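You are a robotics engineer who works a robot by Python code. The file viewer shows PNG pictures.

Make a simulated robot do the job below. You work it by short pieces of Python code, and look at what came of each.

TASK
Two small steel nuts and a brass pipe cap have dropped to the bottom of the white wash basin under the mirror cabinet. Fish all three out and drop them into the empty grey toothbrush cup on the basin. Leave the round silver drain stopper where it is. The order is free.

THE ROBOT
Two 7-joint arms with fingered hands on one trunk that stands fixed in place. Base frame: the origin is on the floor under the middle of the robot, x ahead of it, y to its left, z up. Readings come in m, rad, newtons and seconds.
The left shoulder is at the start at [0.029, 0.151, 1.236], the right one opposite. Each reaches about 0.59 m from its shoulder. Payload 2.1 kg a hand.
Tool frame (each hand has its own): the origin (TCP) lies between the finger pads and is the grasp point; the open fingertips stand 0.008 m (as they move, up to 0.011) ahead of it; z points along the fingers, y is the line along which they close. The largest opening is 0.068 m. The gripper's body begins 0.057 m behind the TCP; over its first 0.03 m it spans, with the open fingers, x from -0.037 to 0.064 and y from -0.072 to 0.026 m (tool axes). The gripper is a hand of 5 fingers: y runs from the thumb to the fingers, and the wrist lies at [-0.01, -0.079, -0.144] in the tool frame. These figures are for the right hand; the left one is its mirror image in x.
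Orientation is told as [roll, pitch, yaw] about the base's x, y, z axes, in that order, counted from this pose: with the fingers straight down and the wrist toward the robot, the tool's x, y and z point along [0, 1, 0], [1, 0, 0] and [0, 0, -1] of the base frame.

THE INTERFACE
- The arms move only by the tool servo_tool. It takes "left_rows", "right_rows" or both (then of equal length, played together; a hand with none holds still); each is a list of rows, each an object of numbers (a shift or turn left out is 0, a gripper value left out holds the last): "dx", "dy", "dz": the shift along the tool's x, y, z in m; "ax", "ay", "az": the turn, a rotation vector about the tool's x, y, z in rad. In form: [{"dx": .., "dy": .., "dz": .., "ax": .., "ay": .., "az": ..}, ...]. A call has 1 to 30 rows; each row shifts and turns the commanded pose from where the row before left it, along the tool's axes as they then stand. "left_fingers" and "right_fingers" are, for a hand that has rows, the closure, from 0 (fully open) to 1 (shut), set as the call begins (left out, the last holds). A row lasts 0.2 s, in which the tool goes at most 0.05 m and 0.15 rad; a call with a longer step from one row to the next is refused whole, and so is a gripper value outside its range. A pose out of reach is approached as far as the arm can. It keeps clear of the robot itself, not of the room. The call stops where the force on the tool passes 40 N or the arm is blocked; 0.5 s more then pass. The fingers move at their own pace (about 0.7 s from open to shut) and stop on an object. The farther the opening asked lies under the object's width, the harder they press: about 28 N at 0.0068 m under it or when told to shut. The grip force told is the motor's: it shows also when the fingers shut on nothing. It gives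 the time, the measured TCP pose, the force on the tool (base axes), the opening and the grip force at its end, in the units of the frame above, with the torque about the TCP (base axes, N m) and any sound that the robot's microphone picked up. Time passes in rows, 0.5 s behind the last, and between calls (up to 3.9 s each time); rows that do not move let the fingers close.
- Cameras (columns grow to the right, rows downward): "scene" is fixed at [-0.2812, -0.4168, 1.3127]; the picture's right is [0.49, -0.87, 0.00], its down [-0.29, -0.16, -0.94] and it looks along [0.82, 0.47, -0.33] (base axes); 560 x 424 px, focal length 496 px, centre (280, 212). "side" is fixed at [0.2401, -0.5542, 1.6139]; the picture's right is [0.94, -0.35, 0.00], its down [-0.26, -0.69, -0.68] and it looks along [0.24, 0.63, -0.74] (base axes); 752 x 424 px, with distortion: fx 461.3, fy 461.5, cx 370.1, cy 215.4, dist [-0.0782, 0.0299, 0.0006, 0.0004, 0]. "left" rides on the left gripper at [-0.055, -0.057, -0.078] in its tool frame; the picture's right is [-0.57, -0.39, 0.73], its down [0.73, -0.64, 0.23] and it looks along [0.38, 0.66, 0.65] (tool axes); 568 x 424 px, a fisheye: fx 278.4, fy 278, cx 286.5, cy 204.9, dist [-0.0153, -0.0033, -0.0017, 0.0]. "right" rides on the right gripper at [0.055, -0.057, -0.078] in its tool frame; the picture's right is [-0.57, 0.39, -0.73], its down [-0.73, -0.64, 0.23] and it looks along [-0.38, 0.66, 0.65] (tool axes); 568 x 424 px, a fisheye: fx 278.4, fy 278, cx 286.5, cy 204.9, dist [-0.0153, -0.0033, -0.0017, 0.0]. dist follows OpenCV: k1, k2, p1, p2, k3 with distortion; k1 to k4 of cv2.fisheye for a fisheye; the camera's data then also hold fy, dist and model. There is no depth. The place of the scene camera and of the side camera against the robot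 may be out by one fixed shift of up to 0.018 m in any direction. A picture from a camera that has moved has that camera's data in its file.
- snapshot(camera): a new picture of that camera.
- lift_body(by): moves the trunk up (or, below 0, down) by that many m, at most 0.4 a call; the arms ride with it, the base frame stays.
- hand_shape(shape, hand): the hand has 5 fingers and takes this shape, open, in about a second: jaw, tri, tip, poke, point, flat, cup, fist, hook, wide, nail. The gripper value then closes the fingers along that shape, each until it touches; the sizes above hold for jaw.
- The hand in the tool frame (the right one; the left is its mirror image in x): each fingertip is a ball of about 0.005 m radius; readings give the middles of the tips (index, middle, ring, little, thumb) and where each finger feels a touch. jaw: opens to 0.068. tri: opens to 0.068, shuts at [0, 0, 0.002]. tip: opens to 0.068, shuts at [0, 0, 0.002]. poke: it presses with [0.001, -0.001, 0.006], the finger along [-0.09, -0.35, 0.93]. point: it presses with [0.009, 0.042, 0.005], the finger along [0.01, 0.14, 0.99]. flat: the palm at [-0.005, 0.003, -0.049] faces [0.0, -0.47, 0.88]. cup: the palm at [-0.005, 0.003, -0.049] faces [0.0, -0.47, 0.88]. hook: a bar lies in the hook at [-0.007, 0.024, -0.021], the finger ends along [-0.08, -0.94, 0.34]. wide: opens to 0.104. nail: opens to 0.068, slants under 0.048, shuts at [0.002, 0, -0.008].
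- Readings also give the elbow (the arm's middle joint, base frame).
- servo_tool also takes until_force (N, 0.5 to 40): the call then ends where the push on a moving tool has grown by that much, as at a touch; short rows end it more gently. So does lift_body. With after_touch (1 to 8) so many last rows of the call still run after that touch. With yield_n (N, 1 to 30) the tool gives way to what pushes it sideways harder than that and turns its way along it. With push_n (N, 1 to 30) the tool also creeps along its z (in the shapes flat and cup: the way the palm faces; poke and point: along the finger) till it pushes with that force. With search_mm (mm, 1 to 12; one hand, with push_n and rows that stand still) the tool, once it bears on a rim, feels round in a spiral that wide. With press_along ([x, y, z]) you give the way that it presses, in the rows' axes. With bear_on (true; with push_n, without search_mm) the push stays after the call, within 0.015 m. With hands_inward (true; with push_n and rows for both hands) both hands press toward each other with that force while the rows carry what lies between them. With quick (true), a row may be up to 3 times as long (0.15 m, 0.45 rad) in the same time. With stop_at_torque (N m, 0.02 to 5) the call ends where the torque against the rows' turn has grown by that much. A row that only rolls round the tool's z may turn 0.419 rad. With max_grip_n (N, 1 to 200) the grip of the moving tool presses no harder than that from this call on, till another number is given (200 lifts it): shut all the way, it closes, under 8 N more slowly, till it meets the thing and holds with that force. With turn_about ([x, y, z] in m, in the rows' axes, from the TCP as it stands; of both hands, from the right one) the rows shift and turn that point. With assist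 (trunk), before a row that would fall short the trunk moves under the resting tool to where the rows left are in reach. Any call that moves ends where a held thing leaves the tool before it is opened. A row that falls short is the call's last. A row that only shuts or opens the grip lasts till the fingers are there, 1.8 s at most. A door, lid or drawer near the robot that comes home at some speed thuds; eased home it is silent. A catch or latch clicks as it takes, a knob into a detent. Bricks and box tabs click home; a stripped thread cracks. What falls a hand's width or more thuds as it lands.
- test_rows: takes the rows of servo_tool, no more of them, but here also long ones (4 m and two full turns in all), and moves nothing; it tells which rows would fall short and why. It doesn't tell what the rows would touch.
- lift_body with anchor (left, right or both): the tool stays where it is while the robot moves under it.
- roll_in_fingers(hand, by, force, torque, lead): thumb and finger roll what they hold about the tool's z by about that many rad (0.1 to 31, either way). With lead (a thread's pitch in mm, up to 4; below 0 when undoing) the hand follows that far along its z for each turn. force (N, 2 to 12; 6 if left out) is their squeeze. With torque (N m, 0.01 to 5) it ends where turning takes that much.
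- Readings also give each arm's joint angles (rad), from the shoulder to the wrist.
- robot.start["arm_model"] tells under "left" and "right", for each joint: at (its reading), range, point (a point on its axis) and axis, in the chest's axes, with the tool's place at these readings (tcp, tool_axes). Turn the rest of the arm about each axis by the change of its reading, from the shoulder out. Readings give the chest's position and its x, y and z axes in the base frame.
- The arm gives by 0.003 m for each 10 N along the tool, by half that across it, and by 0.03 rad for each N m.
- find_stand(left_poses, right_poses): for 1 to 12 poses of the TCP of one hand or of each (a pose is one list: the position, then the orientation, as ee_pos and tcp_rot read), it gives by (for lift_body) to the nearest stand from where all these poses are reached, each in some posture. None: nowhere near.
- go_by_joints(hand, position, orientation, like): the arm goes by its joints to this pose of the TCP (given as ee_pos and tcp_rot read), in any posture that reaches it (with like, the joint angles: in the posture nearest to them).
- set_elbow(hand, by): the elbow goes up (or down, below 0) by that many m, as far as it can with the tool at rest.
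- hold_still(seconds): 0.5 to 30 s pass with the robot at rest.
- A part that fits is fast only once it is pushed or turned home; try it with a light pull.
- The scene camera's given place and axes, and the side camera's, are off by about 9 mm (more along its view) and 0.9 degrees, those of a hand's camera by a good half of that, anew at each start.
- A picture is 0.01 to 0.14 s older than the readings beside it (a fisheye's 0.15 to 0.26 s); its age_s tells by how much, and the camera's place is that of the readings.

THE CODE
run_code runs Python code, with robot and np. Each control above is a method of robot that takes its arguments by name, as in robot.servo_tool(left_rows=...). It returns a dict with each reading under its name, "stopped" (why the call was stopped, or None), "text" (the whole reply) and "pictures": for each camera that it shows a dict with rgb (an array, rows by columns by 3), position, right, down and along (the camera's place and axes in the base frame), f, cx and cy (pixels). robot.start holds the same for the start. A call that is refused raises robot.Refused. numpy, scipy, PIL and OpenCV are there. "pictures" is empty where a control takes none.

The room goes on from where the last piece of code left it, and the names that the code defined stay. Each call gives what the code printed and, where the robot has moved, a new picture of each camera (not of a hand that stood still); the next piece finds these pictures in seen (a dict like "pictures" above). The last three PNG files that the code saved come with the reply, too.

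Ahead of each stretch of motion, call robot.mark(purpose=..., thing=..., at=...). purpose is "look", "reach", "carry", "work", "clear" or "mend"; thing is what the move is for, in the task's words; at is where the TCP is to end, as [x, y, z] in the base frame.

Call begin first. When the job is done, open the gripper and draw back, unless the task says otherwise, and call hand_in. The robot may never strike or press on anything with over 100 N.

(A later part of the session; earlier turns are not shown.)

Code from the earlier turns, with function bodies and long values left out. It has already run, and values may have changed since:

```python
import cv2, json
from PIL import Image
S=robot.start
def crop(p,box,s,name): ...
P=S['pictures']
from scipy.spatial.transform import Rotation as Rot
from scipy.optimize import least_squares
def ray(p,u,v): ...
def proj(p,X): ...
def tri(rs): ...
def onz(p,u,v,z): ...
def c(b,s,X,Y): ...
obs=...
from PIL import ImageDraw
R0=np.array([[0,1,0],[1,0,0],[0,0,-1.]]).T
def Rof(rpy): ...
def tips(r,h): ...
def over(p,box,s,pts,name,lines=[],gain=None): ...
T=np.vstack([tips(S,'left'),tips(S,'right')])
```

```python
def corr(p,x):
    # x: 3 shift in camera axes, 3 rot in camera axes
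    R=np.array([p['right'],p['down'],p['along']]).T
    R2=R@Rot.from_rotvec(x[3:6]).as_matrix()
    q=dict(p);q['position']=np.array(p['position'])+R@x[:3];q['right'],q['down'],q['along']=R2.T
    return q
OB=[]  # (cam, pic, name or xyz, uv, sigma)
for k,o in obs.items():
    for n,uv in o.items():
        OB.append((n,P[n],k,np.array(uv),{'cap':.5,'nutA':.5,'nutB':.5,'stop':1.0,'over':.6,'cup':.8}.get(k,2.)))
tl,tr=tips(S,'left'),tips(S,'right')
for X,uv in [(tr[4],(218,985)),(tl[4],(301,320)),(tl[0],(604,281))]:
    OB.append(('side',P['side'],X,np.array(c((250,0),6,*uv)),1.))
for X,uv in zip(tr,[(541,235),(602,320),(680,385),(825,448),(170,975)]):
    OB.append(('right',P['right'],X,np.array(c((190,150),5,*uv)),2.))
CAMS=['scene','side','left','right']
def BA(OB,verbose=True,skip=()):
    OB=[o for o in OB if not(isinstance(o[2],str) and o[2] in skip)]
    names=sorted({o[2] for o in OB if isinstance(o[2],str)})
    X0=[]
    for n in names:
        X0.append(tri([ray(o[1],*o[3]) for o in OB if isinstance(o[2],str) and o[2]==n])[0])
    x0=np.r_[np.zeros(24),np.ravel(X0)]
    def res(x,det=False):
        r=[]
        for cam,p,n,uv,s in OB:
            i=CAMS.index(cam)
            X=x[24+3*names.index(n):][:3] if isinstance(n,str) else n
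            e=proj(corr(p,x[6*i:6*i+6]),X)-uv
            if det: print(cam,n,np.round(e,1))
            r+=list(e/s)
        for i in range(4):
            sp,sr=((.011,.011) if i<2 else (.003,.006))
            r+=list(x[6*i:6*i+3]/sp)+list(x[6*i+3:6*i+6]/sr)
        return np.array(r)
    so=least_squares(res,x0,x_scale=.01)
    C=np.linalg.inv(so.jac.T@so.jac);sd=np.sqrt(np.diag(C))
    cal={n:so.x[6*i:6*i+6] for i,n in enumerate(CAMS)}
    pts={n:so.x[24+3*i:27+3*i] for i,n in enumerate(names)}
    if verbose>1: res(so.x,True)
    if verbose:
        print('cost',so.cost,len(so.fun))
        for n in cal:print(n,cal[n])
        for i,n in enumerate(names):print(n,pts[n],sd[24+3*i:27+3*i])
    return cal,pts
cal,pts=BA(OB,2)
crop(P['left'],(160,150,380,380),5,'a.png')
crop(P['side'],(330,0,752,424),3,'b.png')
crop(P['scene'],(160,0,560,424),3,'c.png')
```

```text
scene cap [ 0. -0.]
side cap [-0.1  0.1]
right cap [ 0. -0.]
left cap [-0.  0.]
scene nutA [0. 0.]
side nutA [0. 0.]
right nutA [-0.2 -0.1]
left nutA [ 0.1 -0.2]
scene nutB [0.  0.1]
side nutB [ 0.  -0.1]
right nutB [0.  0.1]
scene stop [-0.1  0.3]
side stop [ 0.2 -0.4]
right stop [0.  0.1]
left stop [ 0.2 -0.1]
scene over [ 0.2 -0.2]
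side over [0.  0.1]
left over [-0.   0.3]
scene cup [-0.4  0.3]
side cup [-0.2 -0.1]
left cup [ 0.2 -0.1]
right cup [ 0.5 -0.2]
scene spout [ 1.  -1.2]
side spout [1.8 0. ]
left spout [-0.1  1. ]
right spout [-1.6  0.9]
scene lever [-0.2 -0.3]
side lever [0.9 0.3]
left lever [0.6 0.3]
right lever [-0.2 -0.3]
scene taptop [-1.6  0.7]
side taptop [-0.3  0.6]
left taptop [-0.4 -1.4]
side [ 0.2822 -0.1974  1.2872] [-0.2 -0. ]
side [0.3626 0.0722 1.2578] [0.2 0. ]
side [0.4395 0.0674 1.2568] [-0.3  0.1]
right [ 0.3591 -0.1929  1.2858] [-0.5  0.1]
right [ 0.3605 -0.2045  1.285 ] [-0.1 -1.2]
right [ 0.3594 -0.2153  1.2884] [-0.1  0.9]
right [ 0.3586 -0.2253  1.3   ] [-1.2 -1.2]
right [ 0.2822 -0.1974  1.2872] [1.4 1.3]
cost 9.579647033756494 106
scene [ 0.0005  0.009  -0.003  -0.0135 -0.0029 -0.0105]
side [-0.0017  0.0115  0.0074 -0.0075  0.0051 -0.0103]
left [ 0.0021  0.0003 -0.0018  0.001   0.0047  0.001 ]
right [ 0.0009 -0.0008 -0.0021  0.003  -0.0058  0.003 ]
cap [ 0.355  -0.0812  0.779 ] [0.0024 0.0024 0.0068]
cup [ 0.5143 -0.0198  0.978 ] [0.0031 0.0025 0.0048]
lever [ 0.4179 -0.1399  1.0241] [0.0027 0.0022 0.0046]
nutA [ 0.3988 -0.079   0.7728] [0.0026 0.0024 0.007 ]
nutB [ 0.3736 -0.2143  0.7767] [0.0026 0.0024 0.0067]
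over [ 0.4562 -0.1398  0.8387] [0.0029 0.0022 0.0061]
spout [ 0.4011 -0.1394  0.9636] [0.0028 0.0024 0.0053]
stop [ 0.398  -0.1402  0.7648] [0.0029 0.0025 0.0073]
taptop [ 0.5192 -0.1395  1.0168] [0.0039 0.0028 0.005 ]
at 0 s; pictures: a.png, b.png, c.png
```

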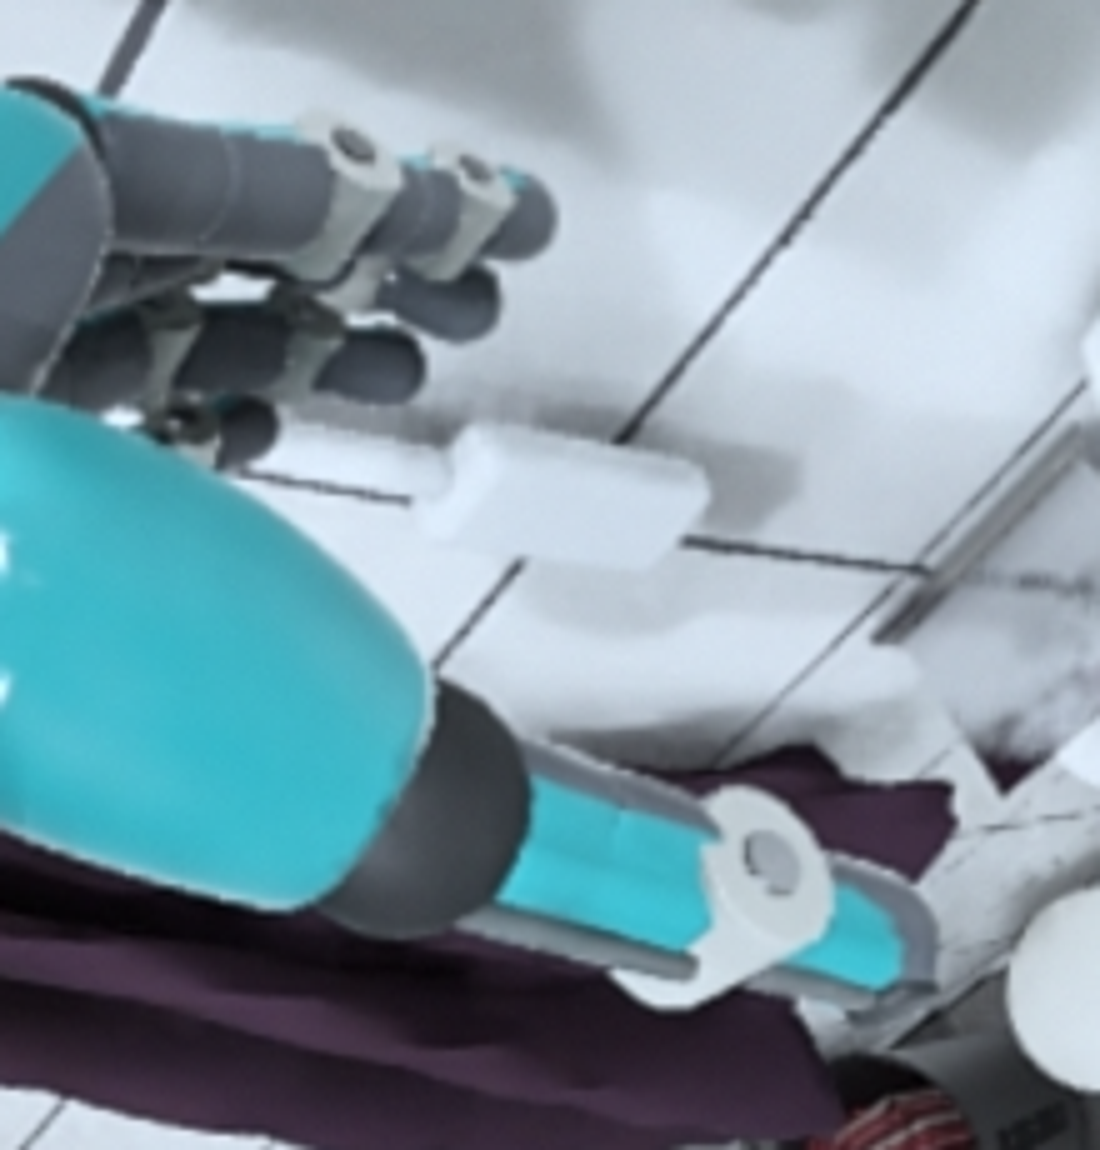

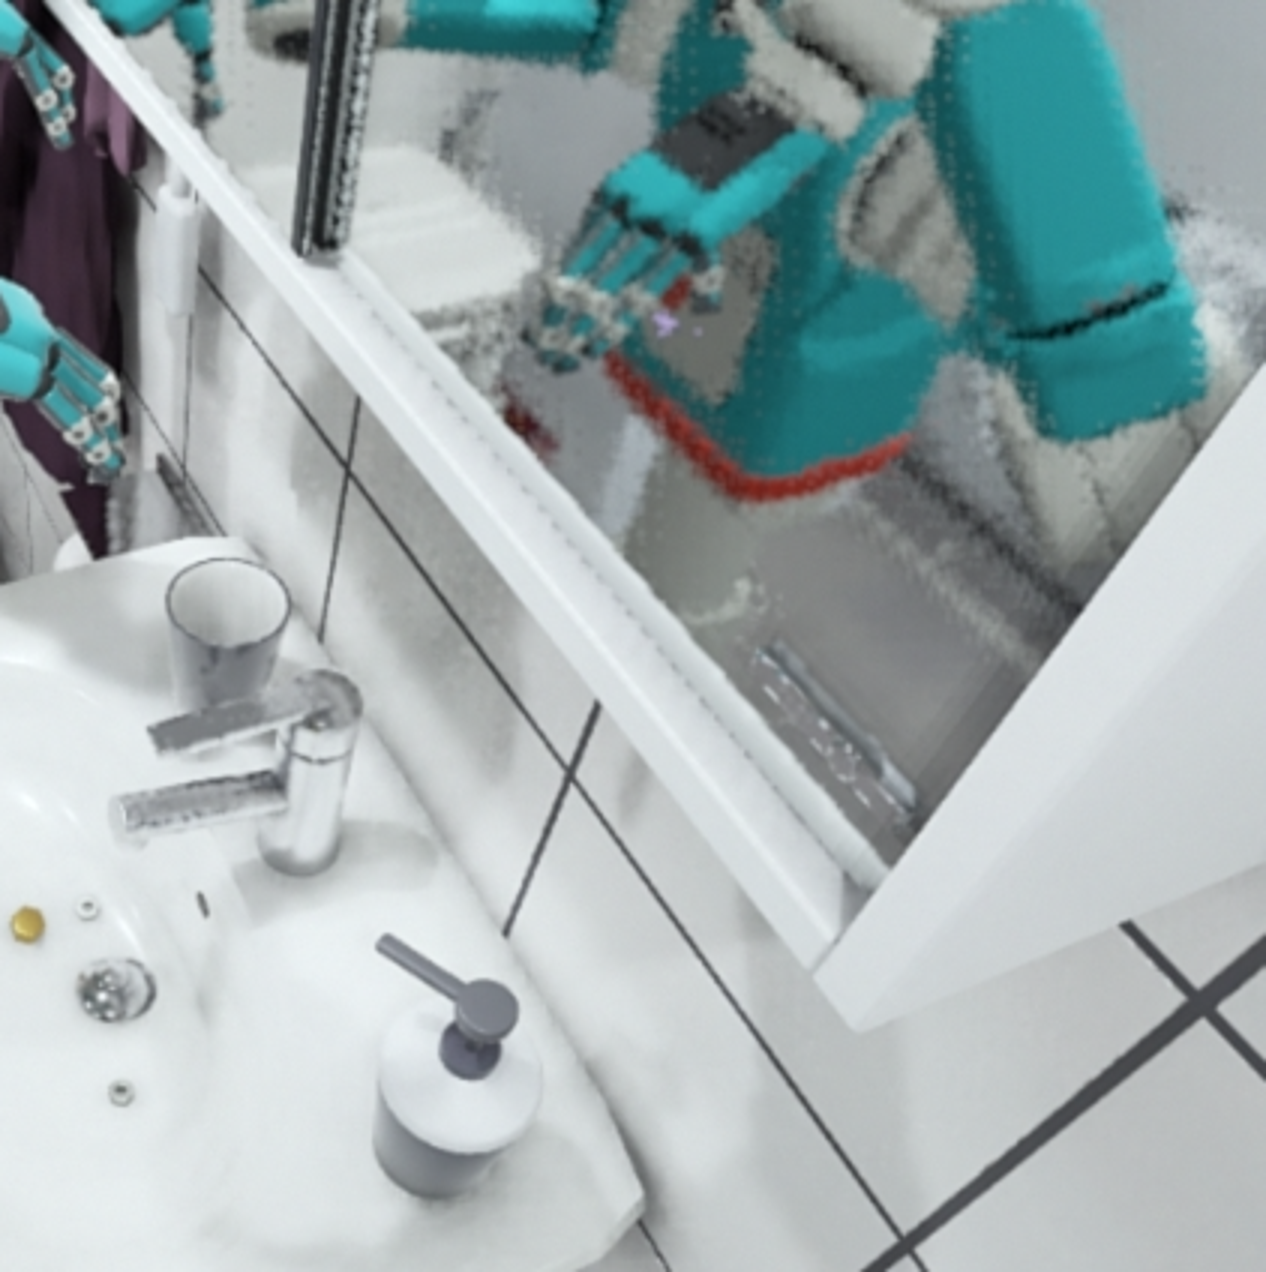

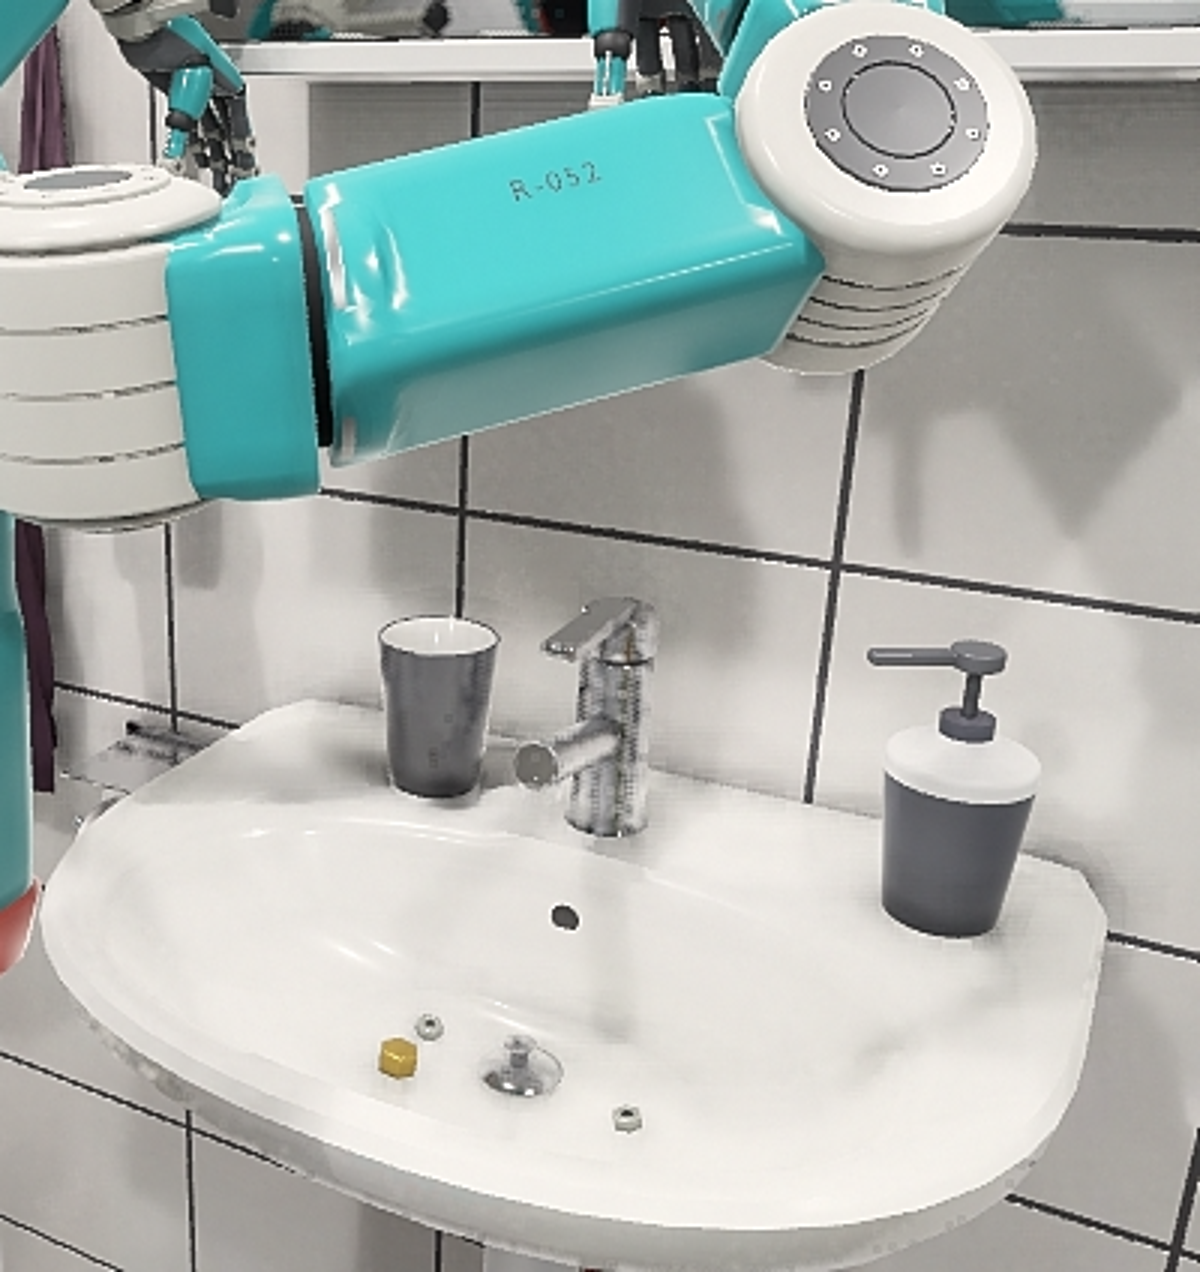

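```python
for X,uv in zip(tl,[(515,218),(460,302),(390,365),(243,432),(880,945)]):
    OB.append(('left',P['left'],X,np.array(c((160,150),5,*uv)),2.))
for n,o in {'t1':dict(scene=c((160,0),3,463,513),side=c((330,0),3,349,466),left=(371,129),right=(169,54)),
            't2':dict(scene=c((160,0),3,836,567),side=c((330,0),3,571,773),right=c((190,150),5,346,90))}.items():
    for cam,uv in o.items(): OB.append((cam,P[cam],n,np.array(uv),1.0))
cal,pts=BA(OB,1)
Q={n:corr(P[n],cal[n]) for n in P}
# cabinet lower front edge: plane from side line, and scene line
def plane(p,a,b):
    o,d1=ray(p,*a);_,d2=ray(p,*b);n=np.cross(d1,d2);return o,n/np.linalg.norm(n)
o1,n1=plane(Q['side'],c((330,0),3,305,322),c((330,0),3,812,970))
for uv in [(400,78),(1150,80)]:
    o,d=ray(Q['scene'],*c((160,0),3,*uv));print('cab',o+d*((o1-o)@n1)/(d@n1))
print('rim')
for uv in [(247,270),(245,330),(255,375),(280,420)]:print(onz(Q['side'],*uv,0.875))
for uv in [(40,367),(100,369),(130,369)]:print(onz(Q['right'],*uv,0.875))
print('cup bottom',onz(Q['scene'],*c((260,180),7,315,600),0.875))
for uv in [(87,575),(343,570),(214,440),(210,708)]: print(onz(Q['left'],*c((400,50),5,*uv),pts['cup'][2]))
for nm,p in [('cap',[.355,-.081,.77]),('A',[.399,-.079,.765]),('B',[.374,-.214,.765]),('cup',[.514,-.02,.99])]:
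    print(nm,robot.find_stand(right_poses=[p+[0,0,0]])['text'])
```

```text
cost 15.627830354894881 130
scene [-0.0015  0.0103 -0.0041 -0.0084 -0.0009 -0.0099]
side [-0.0017  0.012   0.0107 -0.0062  0.0034 -0.0075]
left [ 0.0033 -0.     -0.0012  0.0022  0.0083  0.0024]
right [ 0.001  -0.0011 -0.0021  0.001  -0.0067  0.0029]
cap [ 0.3533 -0.0818  0.7841] [0.002  0.0019 0.0056]
cup [ 0.511  -0.0214  0.9822] [0.0024 0.0016 0.0037]
lever [ 0.4161 -0.14    1.0268] [0.0023 0.002  0.0039]
nutA [ 0.3966 -0.0797  0.7782] [0.0022 0.0019 0.0057]
nutB [ 0.3716 -0.2139  0.7813] [0.0022 0.0022 0.0055]
over [ 0.4534 -0.1402  0.8435] [0.0024 0.0019 0.0049]
spout [ 0.3993 -0.1395  0.9668] [0.0025 0.0022 0.0046]
stop [ 0.3958 -0.1404  0.77  ] [0.0025 0.0022 0.006 ]
t1 [0.6007 0.0078 1.0406] [0.0033 0.0019 0.0036]
t2 [ 0.6001 -0.2438  1.0422] [0.0036 0.0019 0.0035]
taptop [ 0.5162 -0.1399  1.0198] [0.0034 0.0025 0.0042]
cab [ 0.4432 -0.0231  1.3149]
cab [ 0.4448 -0.3754  1.3147]
rim
[0.1995 0.0052 0.875 ]
[ 0.1729 -0.1205  0.875 ]
[ 0.1733 -0.2068  0.875 ]
[ 0.1951 -0.2905  0.875 ]
[ 0.1126 -0.1976  0.875 ]
[ 0.1837 -0.284   0.875 ]
[ 0.2175 -0.3289  0.875 ]
cup bottom [ 0.5009 -0.027   0.875 ]
[0.5418 0.0029 0.9822]
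[ 0.4816 -0.0447  0.9822]
[ 0.5368 -0.0515  0.9822]
[0.4864 0.0075 0.9822]
cap by: -0.1
A by: -0.2
B by: -0.2
cup by: None
at 0 s; pictures: scene, side
```

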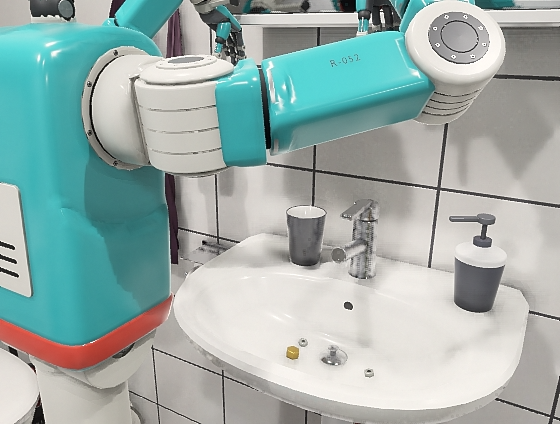

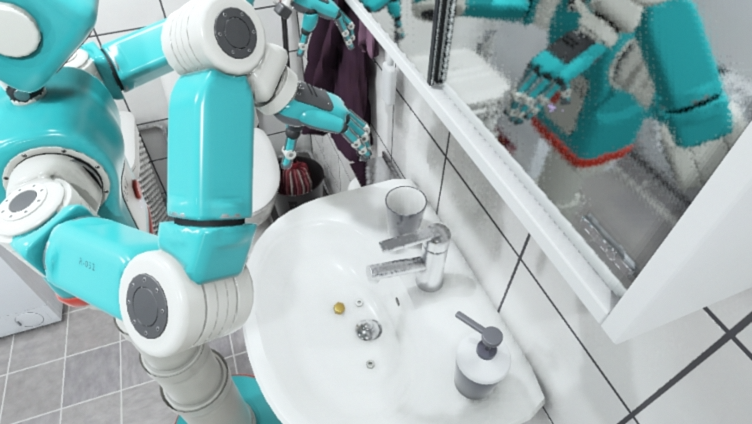

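```python
import time
def rows_between(p0,Ra,p1,Rb,n):
    rows=[];rv=Rot.from_matrix(Ra.T@Rb).as_rotvec()/n;R=Ra.copy();dp=(np.array(p1)-np.array(p0))/n
    for i in range(n):
        d=R.T@dp
        rows.append(dict(dx=d[0],dy=d[1],dz=d[2],ax=rv[0],ay=rv[1],az=rv[2]))
        R=R@Rot.from_rotvec(rv).as_matrix()
    return [{k:float(v) for k,v in r.items()} for r in rows]
p0=np.array(S['right_ee_pos']);Ra=Rof(S['right_tcp_rot'])
for nm,p,rpy in [('B',[.372,-.214,.775],[0,0,0]),('cap',[.353,-.082,.78],[0,0,0]),('A',[.397,-.08,.772],[0,0,0]),('cup',[.511,-.021,.99],[0,-.4,0.2])]:
    r=robot.test_rows(right_rows=rows_between(p0,Ra,p,Rof(rpy),12))
    print(nm,r['text'])
print(Rof([0,-.4,0]))
```

```text
B every row is in reach
right fingertips at the last pose, as now bent (base frame): [[0.409, -0.209, 0.774], [0.41, -0.22, 0.773], [0.41, -0.231, 0.776], [0.408, -0.241, 0.788], [0.332, -0.213, 0.775]]
cap right hand would fall short: row 11, 12 (row 11: joint 3, 5 at its end (1 is at the shoulder); short by 0.033 m and 0.0 rad; another posture of the arm reaches the last pose; with assist the robot looks for a place from which the rows are in reach)
right fingertips at the last pose, as now bent (base frame): [[0.389, -0.077, 0.779], [0.391, -0.088, 0.778], [0.391, -0.099, 0.781], [0.389, -0.109, 0.792], [0.312, -0.081, 0.78]]
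A right hand would fall short: row 12 (row 12: the arm is stretched; short by 0.014 m and 0.0 rad; the last pose is in reach with the trunk moved by -0.1 m; with assist the robot looks for a place from which the rows are in reach)
right fingertips at the last pose, as now bent (base frame): [[0.434, -0.075, 0.77], [0.435, -0.086, 0.769], [0.435, -0.097, 0.772], [0.433, -0.107, 0.784], [0.357, -0.079, 0.771]]
cup every row is in reach
right fingertips at the last pose, as now bent (base frame): [[0.544, -0.009, 1.004], [0.548, -0.019, 1.003], [0.549, -0.03, 1.006], [0.544, -0.041, 1.016], [0.475, -0.027, 0.975]]
[[ 0.      0.9211  0.3894]
 [ 1.      0.      0.    ]
 [ 0.      0.3894 -0.9211]]
at 0 s; pictures: scene, side
```

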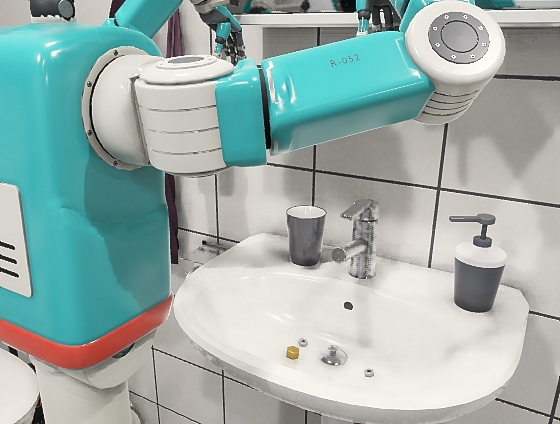

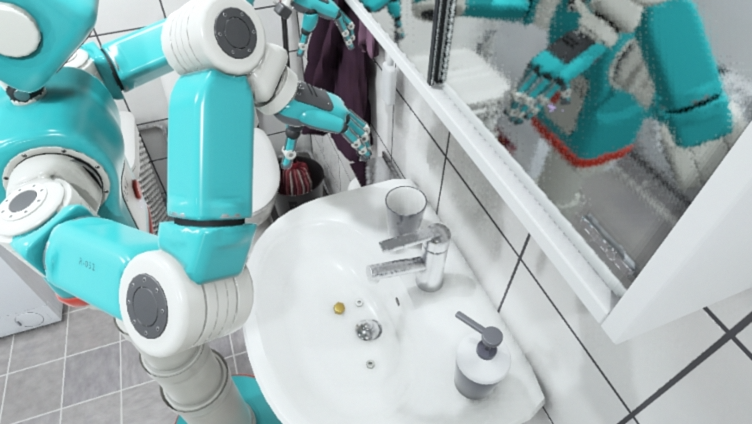

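```python
AM=S['arm_model']['right']
def fk(q,AM=AM):
    R=np.eye(3);t=np.zeros(3);pts_=[]
    for i in range(7):
        a=np.array(AM['axis'][i]);p=np.array(AM['point'][i])
        pts_.append(R@p+t)
        Ri=Rot.from_rotvec(a/np.linalg.norm(a)*(q[i]-AM['at'][i])).as_matrix()
        t=R@(p-Ri@p)+t;R=R@Ri
    return R@np.array(AM['tcp'])+t,R@np.array(AM['tool_axes']).T,pts_
lo,hi=np.array(AM['range']).T
def ik(p,R,cp,cR,q0,w=.02):
    pc=cR.T@(np.array(p)-cp);Rc=cR.T@R
    def f(q):
        a,b,_=fk(q);u=(2*q-lo-hi)/(hi-lo)
        return np.r_[(a-pc)*100,Rot.from_matrix(b@Rc.T).as_rotvec()*20,w*u**3*5]
    so=least_squares(f,np.clip(q0,lo+1e-3,hi-1e-3),bounds=(lo,hi))
    a,b,pp=fk(so.x)
    return so.x,np.linalg.norm(a-pc),cR@pp[3]+cp
cp=np.array(S['chest position']);cR=np.array(S['chest axes']).T
for dz in (-.06,-.1,-.14):
    print('dz',dz);q=np.array(AM['at'])
    for nm,p,rpy in [('mid',[.34,-.2,1.0],[0,0,0]),('B',[.372,-.214,.775],[0,0,0]),('B+',[.372,-.214,.775],[0,0,.5]),('B-',[.372,-.214,.775],[0,0,-.5]),('cap',[.353,-.082,.78],[0,0,0]),('cap+',[.353,-.082,.78],[0,0,.5]),('cap-',[.353,-.082,.78],[0,0,-.5]),('A',[.397,-.08,.772],[0,0,0]),('A+',[.397,-.08,.772],[0,0,0.5]),('A-',[.397,-.08,.772],[0,0,-.5]),('up',[.35,-.06,1.0],[0,0,0]),('cup',[.511,-.021,.99],[0,-.3,0.2])]:
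        q,e,el=ik(p,Rof(rpy),cp+[0,0,dz],cR,q);print(nm,np.round(q,2),round(e,4),el)
for y in (-.12,-.08,0):
    o,d=ray(Q['scene'],173,297);print(o+d*(y-o[1])/d[1])
print(tri([ray(Q['scene'],173,297),ray(Q['right'],33,333)]))
```

```text
dz -0.06
mid [ 1.37  1.26 -1.45  2.16 -2.24  1.14 -2.11] 0.0 [ 0.1158 -0.3517  1.1571]
B [ 0.7   0.75 -1.31  1.19 -2.73  0.49 -2.13] 0.0 [ 0.1408 -0.2823  1.0404]
B+ [ 1.19  0.65 -2.31  0.97 -2.37 -0.15 -2.19] 0.0 [ 0.1892 -0.2685  1.0841]
B- [ 1.    0.65 -1.85  1.21 -2.79  0.82 -1.25] 0.0 [ 0.1779 -0.2645  1.0622]
cap [ 1.19  0.38 -2.2   1.37 -2.86  0.8  -1.17] 0.0 [ 0.2133 -0.2127  1.0756]
cap+ [ 0.84  0.57 -1.57  1.32 -2.69  0.49 -2.33] 0.0 [ 0.1694 -0.2475  1.0382]
cap- [ 1.11  0.26 -2.07  1.26 -2.66  1.13 -0.98] 0.0 [ 0.2118 -0.1866  1.0612]
A [ 1.02  0.29 -1.87  0.98 -2.75  0.64 -1.59] 0.0 [ 0.2024 -0.1914  1.0488]
A+ [ 1.06  0.34 -1.95  0.89 -2.26  0.22 -2.42] 0.0 [ 0.2045 -0.201   1.0553]
A- [ 1.06  0.1  -2.02  0.81 -2.53  0.91 -1.2 ] 0.0 [ 0.2088 -0.1503  1.0515]
up [ 1.69  0.64 -1.82  2.07 -2.27  1.32 -1.56] 0.0 [ 0.2174 -0.2615  1.1853]
cup [ 1.55  0.24 -1.83  1.05 -2.36  0.65 -1.99] 0.0 [ 0.2446 -0.1783  1.1552]
dz -0.1
mid [ 1.56  1.27 -1.47  2.17 -2.08  1.23 -2.16] 0.0 [ 0.1163 -0.3523  1.1334]
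B [ 0.8   0.89 -1.38  1.43 -2.68  0.62 -2.08] 0.0 [ 0.1397 -0.3047  1.0253]
B+ [ 1.38  0.78 -2.36  1.25 -2.27 -0.04 -2.3 ] 0.0 [ 0.1874 -0.2914  1.0801]
B- [ 1.07  0.78 -1.78  1.45 -2.74  0.96 -1.33] 0.0 [ 0.1728 -0.2871  1.0421]
cap [ 1.07  0.56 -1.82  1.59 -2.84  0.98 -1.52] 0.0 [ 0.1945 -0.2465  1.0291]
cap+ [ 0.95  0.67 -1.61  1.54 -2.64  0.62 -2.28] 0.0 [ 0.1749 -0.2668  1.0207]
cap- [ 1.23  0.35 -2.05  1.49 -2.6   1.25 -0.99] 0.0 [ 0.2209 -0.2046  1.0458]
A [ 1.11  0.42 -1.84  1.26 -2.7   0.8  -1.63] 0.0 [ 0.2085 -0.2176  1.0301]
A+ [ 1.13  0.49 -1.84  1.19 -2.37  0.4  -2.36] 0.0 [ 0.2058 -0.2316  1.0354]
A- [ 1.19  0.23 -2.    1.13 -2.52  1.08 -1.17] 0.0 [ 0.2226 -0.1784  1.0381]
up [ 1.84  0.64 -1.79  2.08 -2.11  1.34 -1.61] 0.0 [ 0.2133 -0.2626  1.1728]
cup [ 1.65  0.26 -1.81  1.11 -2.25  0.72 -2.06] 0.0 [ 0.2448 -0.1841  1.1385]
dz -0.14
mid [ 1.74  1.25 -1.49  2.15 -1.93  1.32 -2.21] 0.0 [ 0.1185 -0.3508  1.1097]
B [ 0.93  0.99 -1.44  1.62 -2.59  0.72 -2.07] 0.0 [ 0.1388 -0.3203  1.01  ]
B+ [ 1.36  0.97 -2.04  1.45 -1.76  0.24 -3.  ] 0.0 [ 0.1621 -0.3186  1.0487]
B- [ 1.15  0.88 -1.74  1.63 -2.67  1.07 -1.41] 0.0 [ 0.1678 -0.303   1.0209]
cap [ 1.17  0.63 -1.8   1.77 -2.75  1.09 -1.56] 0.0 [ 0.1982 -0.2598  1.0097]
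cap+ [ 1.08  0.74 -1.65  1.72 -2.56  0.72 -2.26] 0.0 [ 0.18   -0.2806  1.0044]
cap- [ 1.35  0.41 -2.03  1.67 -2.53  1.34 -1.  ] 0.0 [ 0.227  -0.2172  1.0313]
A [ 1.21  0.5  -1.81  1.46 -2.63  0.92 -1.67] 0.0 [ 0.2124 -0.235   1.0115]
A+ [ 1.23  0.58 -1.82  1.39 -2.34  0.53 -2.35] 0.0 [ 0.2074 -0.2505  1.0176]
A- [ 1.31  0.31 -1.98  1.35 -2.47  1.19 -1.17] 0.0 [ 0.2301 -0.1961  1.0234]
up [ 1.97  0.64 -1.76  2.05 -1.95  1.37 -1.67] 0.0 [ 0.2068 -0.2623  1.1576]
cup [ 1.75  0.27 -1.79  1.13 -2.12  0.78 -2.15] 0.0 [ 0.2432 -0.1858  1.1199]
[ 0.0287 -0.12    1.0628]
[ 0.0711 -0.08    1.0305]
[0.1558 0.     0.9659]
(array([ 0.1398, -0.1044,  1.002 ]), [np.float64(0.06551013223981579), np.float64(0.06551013223981575)])
at 0 s; pictures: none, as the robot has not moved
```

```python
robot.mark(purpose="reach",thing="steel nut (right of the drain stopper)",at=[0.372,-0.214,0.78])
r=robot.hand_shape(shape='nail',hand='right');print(r['text'])
r=robot.lift_body(by=-0.11);print(r['text'])
LOG={}
def snap(tag,cams=('right','left','scene','side')):
    LOG[tag]={n:robot.snapshot(camera=n)['pictures'][n] for n in cams};return LOG[tag]
snap('s1');cur=r
```

```text
time_s: 0.9
left_ee_pos: [0.4014, 0.0721, 1.2584]
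left_tcp_rot: [0.001, 0.002, 0.0]
left_ft_force: [0.0, -0.3, 0.3]
left_ft_torque: [-0.03, -0.03, 0.0]
left_opening: 0.0679
left_finger_force: 0.0
left_shape: jaw
left_fingertips: [[-0.0049, 0.0382, 0.0019], [0.0075, 0.0387, 0.0036], [0.0176, 0.0388, 0.0007], [0.0278, 0.0365, -0.0114], [-0.0001, -0.0387, 0.0011]]
left_joint angles: [1.635, 0.325, -0.784, 1.499, 0.883, -1.988, 0.782]
left_elbow: [0.2406, 0.2041, 1.2599]
right_ee_pos: [0.3217, -0.198, 1.2875]
right_tcp_rot: [-0.002, 0.001, -0.002]
right_ft_force: [-0.5, 0.1, -0.2]
right_ft_torque: [-0.02, 0.0, -0.02]
right_opening: 0.0676
right_finger_force: 0.1
right_shape: nail
right_fingertips: [[-0.0003, 0.0367, 0.0001], [-0.0063, -0.0025, -0.0267], [-0.0164, -0.005, -0.034], [-0.0236, -0.0063, -0.0362], [0.0001, -0.0389, -0.0002]]
right_joint angles: [1.766, 0.935, -0.778, 1.848, -1.758, 2.009, -2.386]
right_elbow: [0.167, -0.3167, 1.277]
trunk travel left (down, up): [-0.475, 0.429]
chest position: [0.01, -0.0009, 1.2374]
chest axes: [[0.9992, 0.0, -0.0411], [0.0, 1.0, 0.0004], [0.0411, -0.0004, 0.9992]]
time_s: 2.9
left_ee_pos: [0.3995, 0.0718, 1.1498]
left_tcp_rot: [-0.001, 0.002, 0.0]
left_ft_force: [-0.3, 0.3, 0.4]
left_ft_torque: [0.0, 0.0, 0.01]
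left_opening: 0.0679
left_finger_force: 0.1
left_shape: jaw
left_fingertips: [[-0.0049, 0.0382, 0.0019], [0.0075, 0.0387, 0.0036], [0.0176, 0.0388, 0.0007], [0.0278, 0.0365, -0.0114], [-0.0001, -0.0387, 0.0011]]
left_joint angles: [1.67, 0.344, -0.784, 1.559, 0.909, -2.014, 0.82]
left_elbow: [0.2487, 0.208, 1.1492]
right_ee_pos: [0.3218, -0.1975, 1.1806]
right_tcp_rot: [0.0, 0.001, -0.002]
right_ft_force: [0.1, 0.1, -0.4]
right_ft_torque: [-0.01, 0.0, 0.01]
right_opening: 0.0676
right_finger_force: 0.0
right_shape: nail
right_fingertips: [[-0.0004, 0.0384, 0.0004], [-0.0057, -0.0028, -0.0313], [-0.0162, -0.0052, -0.0367], [-0.0236, -0.0071, -0.04], [0.0001, -0.0389, -0.0002]]
right_joint angles: [1.826, 0.965, -0.794, 1.885, -1.717, 2.007, -2.356]
right_elbow: [0.173, -0.321, 1.1693]
trunk travel left (down, up): [-0.365, 0.539]
chest position: [0.0192, -0.001, 1.1294]
chest axes: [[0.9969, 0.0, -0.0786], [0.0, 1.0, 0.0005], [0.0786, -0.0004, 0.9969]]
at 3 s; pictures: scene, right, left, side
```

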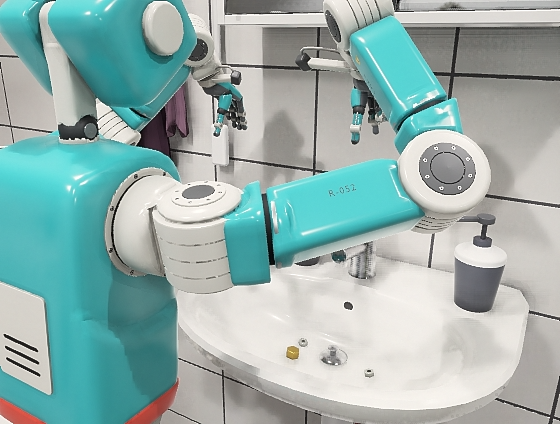

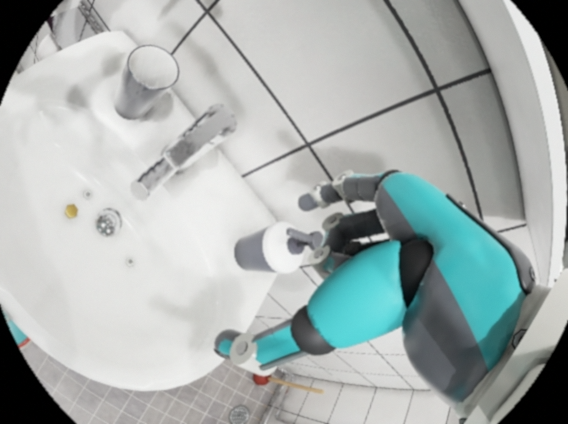

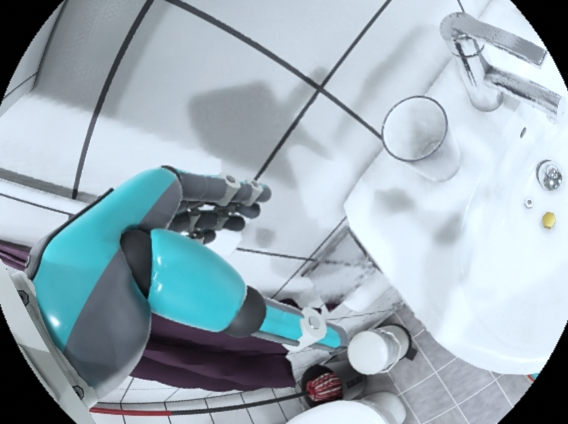

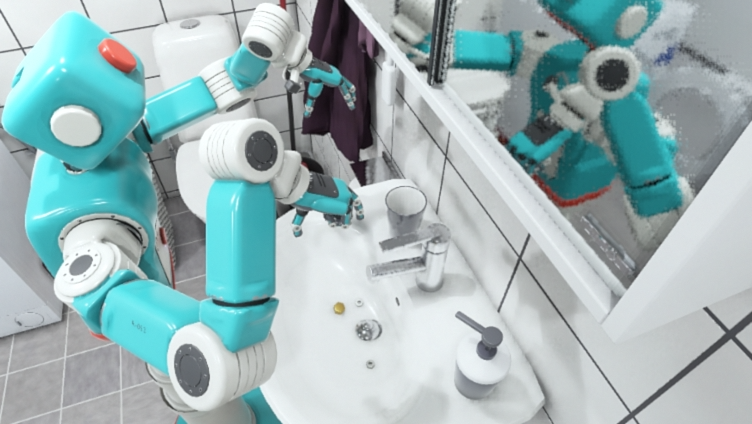

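```python
def C(p,n): return corr(p,cal[n])
L=LOG['s1'];T=np.vstack([tips(cur,'left'),tips(cur,'right')])
over(C(L['scene'],'scene'),(200,80,400,160),6,T,'a.png')
over(C(L['right'],'right'),(50,30,200,280),5,list(pts.values()),'b.png',gain=(60,255))
over(C(L['left'],'left'),(368,60,568,250),6,list(pts.values()),'c.png',gain=(60,255))
```

```text
at 3 s; pictures: a.png, b.png, c.png
```

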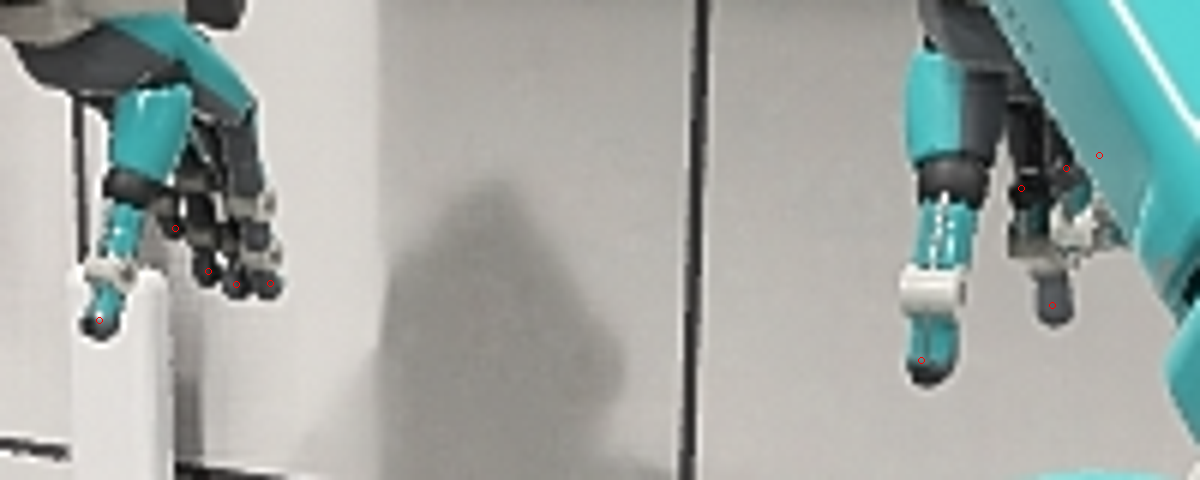

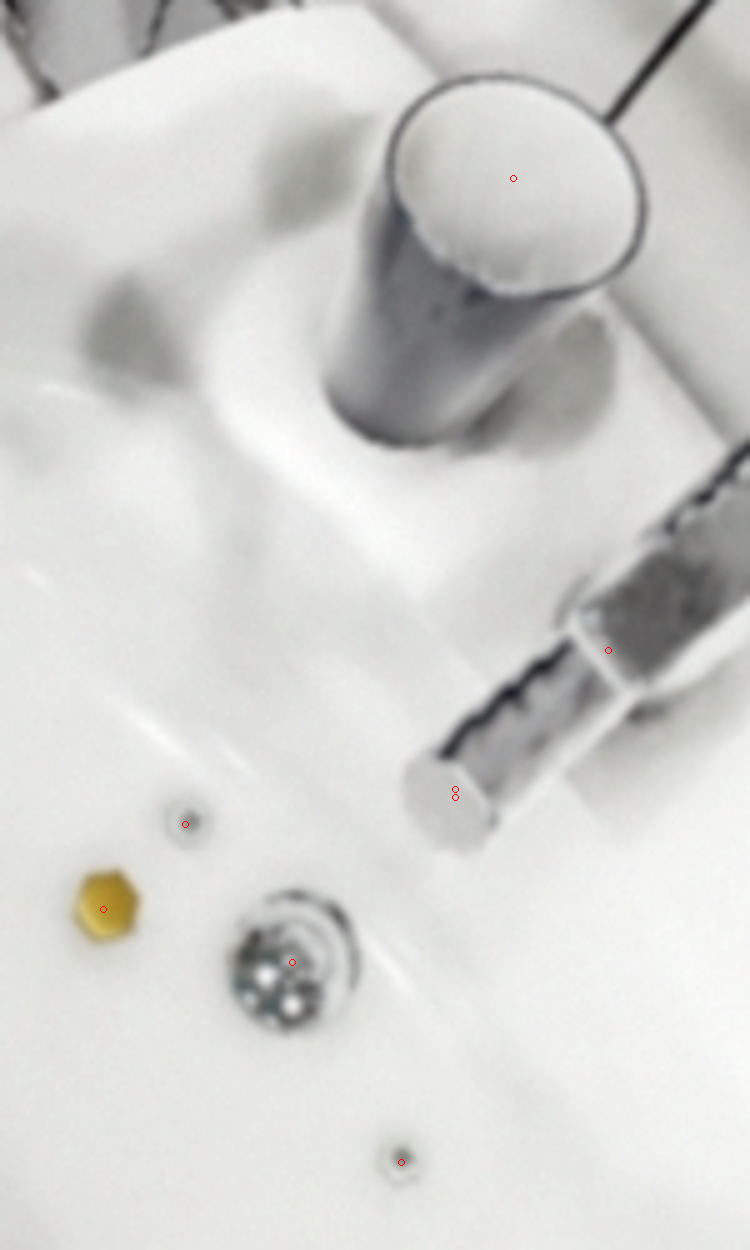

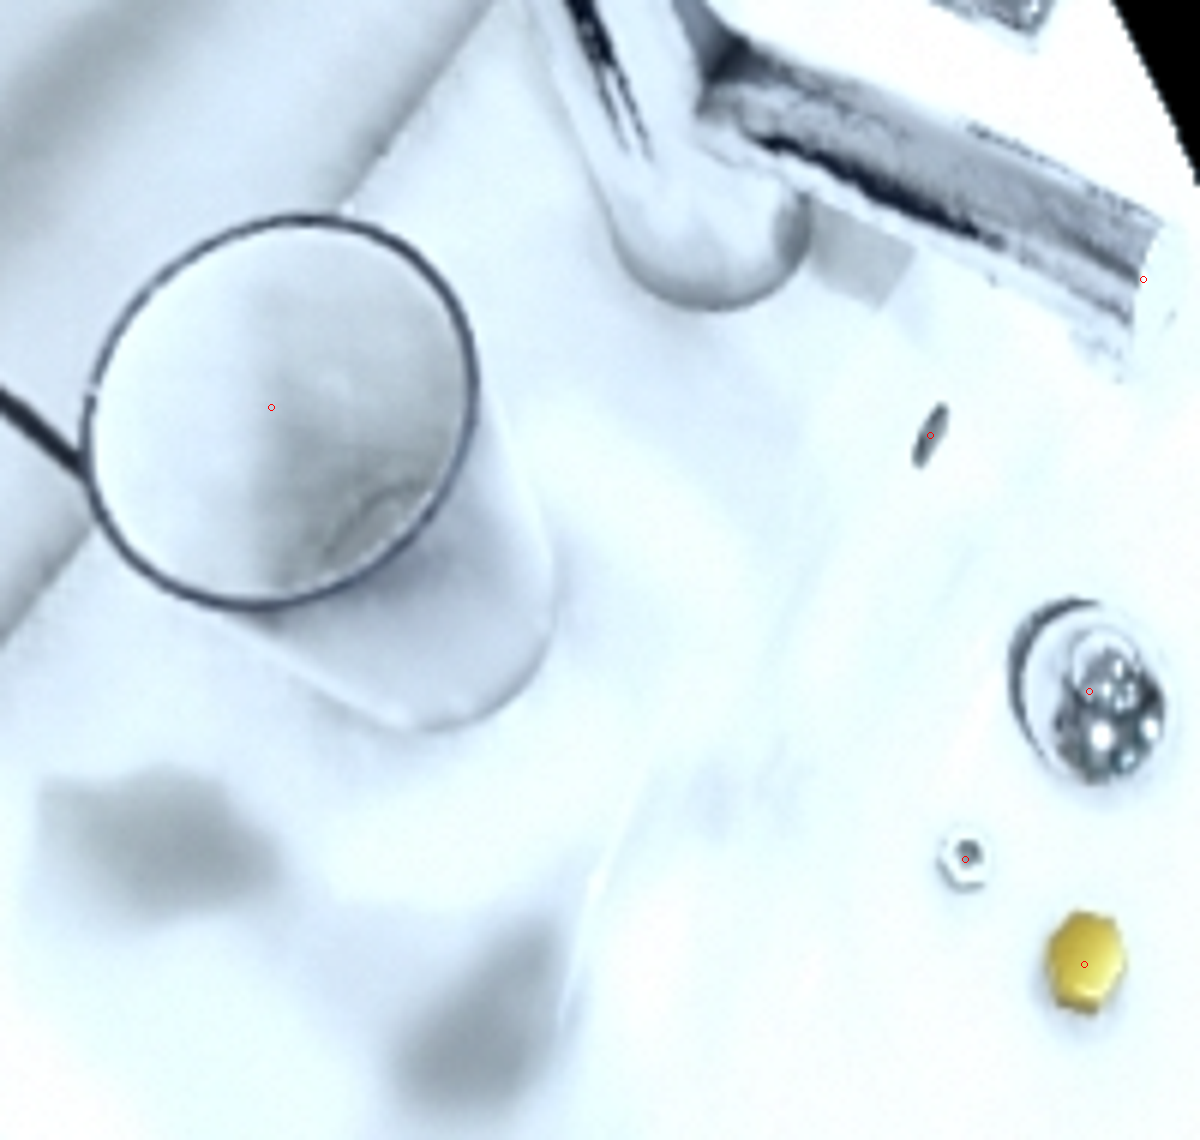

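```python
tl,tr=tips(cur,'left'),tips(cur,'right')
for X,uv in [(tl[4],(99,323)),(tl[0],(268,285)),(tl[1],(237,285)),(tr[4],(926,365)),(tr[0],(1054,307))]:
    OB.append(('scene',L['scene'],X,np.array(c((200,80),6,*uv)),.7))
for n,uv,s in [('cap',(106,906),.5),('nutA',(188,823),.5),('nutB',(401,1161),.5),('stop',(295,961),1.),('cup',(517,184),1.)]:
    OB.append(('right',L['right'],n,np.array(c((50,30),5,*uv)),s))
for n,uv,s in [('cap',(1086,962),.5),('nutA',(964,860),.5),('over',(930,435),.5),('stop',(1088,691),1.),('cup',(278,410),1.5)]:
    OB.append(('left',L['left'],n,np.array(c((368,60),6,*uv)),s))
cal,pts=BA(OB,1)
from scipy.interpolate import CubicSpline, PchipInterpolator
from scipy.spatial.transform import Slerp
def pose(r=None,h='right'):
    r=r or cur;return np.array(r[h+'_ee_pos']),Rof(r[h+'_tcp_rot'])
def path(wps,v=.04,w=.12,ease=True):
    # wps: list of (pos,rpy); a smooth path from the present pose
    p0,Ra=pose();Ps=np.array([p0]+[x[0] for x in wps]);E=np.array([cur['right_tcp_rot']]+[x[1] for x in wps],float)
    d=np.maximum(np.linalg.norm(np.diff(Ps,axis=0),axis=1)/v,np.linalg.norm(np.diff(E,axis=0),axis=1)/w)
    s=np.r_[0,np.cumsum(d)];fp=PchipInterpolator(s,Ps);fe=PchipInterpolator(s,E)
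    ss=np.linspace(0,s[-1],400)
    dd=np.maximum(np.linalg.norm(np.diff(fp(ss),axis=0),axis=1)/v,np.linalg.norm(np.diff(fe(ss),axis=0),axis=1)/w)
    a=np.r_[0,np.cumsum(dd)]
    n=int(np.ceil(a[-1]+(1.6 if ease else 0)));wt=np.ones(n)
    if ease and n>=4: wt[0]=.5;wt[-1]=.3;wt[-2]=.65
    t=np.r_[0,np.cumsum(wt)]/wt.sum()*a[-1];si=np.interp(t,a,ss)
    rows=[];PP=fp(si);EE=fe(si)
    for i in range(n):
        A=Rof(EE[i]);B=Rof(EE[i+1]);dl=A.T@(PP[i+1]-PP[i]);rv=Rot.from_matrix(A.T@B).as_rotvec()
        rows.append(dict(zip(('dx','dy','dz','ax','ay','az'),map(float,np.r_[dl,rv]))))
    return rows,PP,EE
def show(r):
    for k in ('stopped','time_s','right_ee_pos','right_tcp_rot','right_ft_force','right_ft_torque','right_opening','right_finger_force','right_fingertips','right_joint angles','right_elbow','chest position'):print(k,r.get(k))
    for l in r['text'].split('\n'):
        if not any(l.startswith(x) for x in ('left_','right_ee','right_tcp','right_ft','right_open','right_finger','right_joint','right_elbow','right_shape','chest','trunk','time_s')):print('>>',l)
def servo(rows,**k):
    global cur
    cur=robot.servo_tool(right_rows=rows,**k);show(cur);return cur
B=pts['nutB']
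rows,PP,EE=path([([B[0]-.012,B[1]+.003,.95],[0,0,-.18]),([B[0],B[1],B[2]+.045],[0,0,-.24])])
t=robot.test_rows(right_rows=rows);print(len(rows),t['text'])
if 'every row' in t['text']:
    servo(rows,right_fingers=1-.028/.068)
    L=snap('s2')
    over(C(L['right'],'right'),(100,130,380,400),4,list(pts.values())+list(tips(cur,'right')),'a.png')
```

```text
cost 18.376513280055462 160
scene [-0.0029  0.0086 -0.0023 -0.0097  0.0008 -0.0099]
side [-0.0024  0.0122  0.0118 -0.0055  0.0046 -0.008 ]
left [ 0.0034  0.0001 -0.0011  0.0031  0.0074  0.0018]
right [ 0.0009 -0.0008 -0.0025  0.0029 -0.0062  0.0025]
cap [ 0.354  -0.0817  0.7851] [0.0015 0.0012 0.0027]
cup [ 0.5111 -0.0215  0.9824] [0.0018 0.0011 0.0019]
lever [ 0.4163 -0.1397  1.0273] [0.0022 0.0017 0.0029]
nutA [ 0.3973 -0.0795  0.7788] [0.0016 0.0012 0.0028]
nutB [ 0.3721 -0.2135  0.7821] [0.0017 0.0013 0.0028]
over [ 0.4539 -0.1399  0.8441] [0.0017 0.0012 0.0024]
spout [ 0.3996 -0.1392  0.9675] [0.0023 0.0019 0.0034]
stop [ 0.3965 -0.1401  0.7707] [0.0019 0.0014 0.0033]
t1 [0.6008 0.008  1.041 ] [0.0025 0.0015 0.0023]
t2 [ 0.6002 -0.2433  1.0427] [0.0026 0.0016 0.0023]
taptop [ 0.5164 -0.1397  1.0203] [0.003  0.0023 0.0033]
11 every row is in reach
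right fingertips at the last pose, as now bent (base frame): [[0.408, -0.222, 0.825], [0.367, -0.219, 0.856], [0.362, -0.228, 0.861], [0.36, -0.235, 0.865], [0.333, -0.204, 0.826]]
stopped None
time_s 5.6
right_ee_pos [0.3727, -0.2127, 0.8249]
right_tcp_rot [-0.003, 0.0, -0.237]
right_ft_force [-0.2, 0.9, -0.1]
right_ft_torque [-0.04, 0.02, 0.01]
right_opening 0.0263
right_finger_force 0.0
right_fingertips [[0.0007, 0.0189, -0.007], [-0.0057, -0.0028, -0.0313], [-0.0162, -0.0052, -0.0367], [-0.0235, -0.0061, -0.0414], [0.0001, -0.0192, -0.0075]]
right_joint angles [0.937, 1.016, -1.37, 1.78, -2.693, 1.002, -1.808]
right_elbow [0.1436, -0.3242, 1.0418]
chest position [0.0192, 0.0001, 1.1297]
>> right joints allow a turn about the tool's z of: [2.269, -0.698]
at 6 s; pictures: scene, right, side, a.png
```

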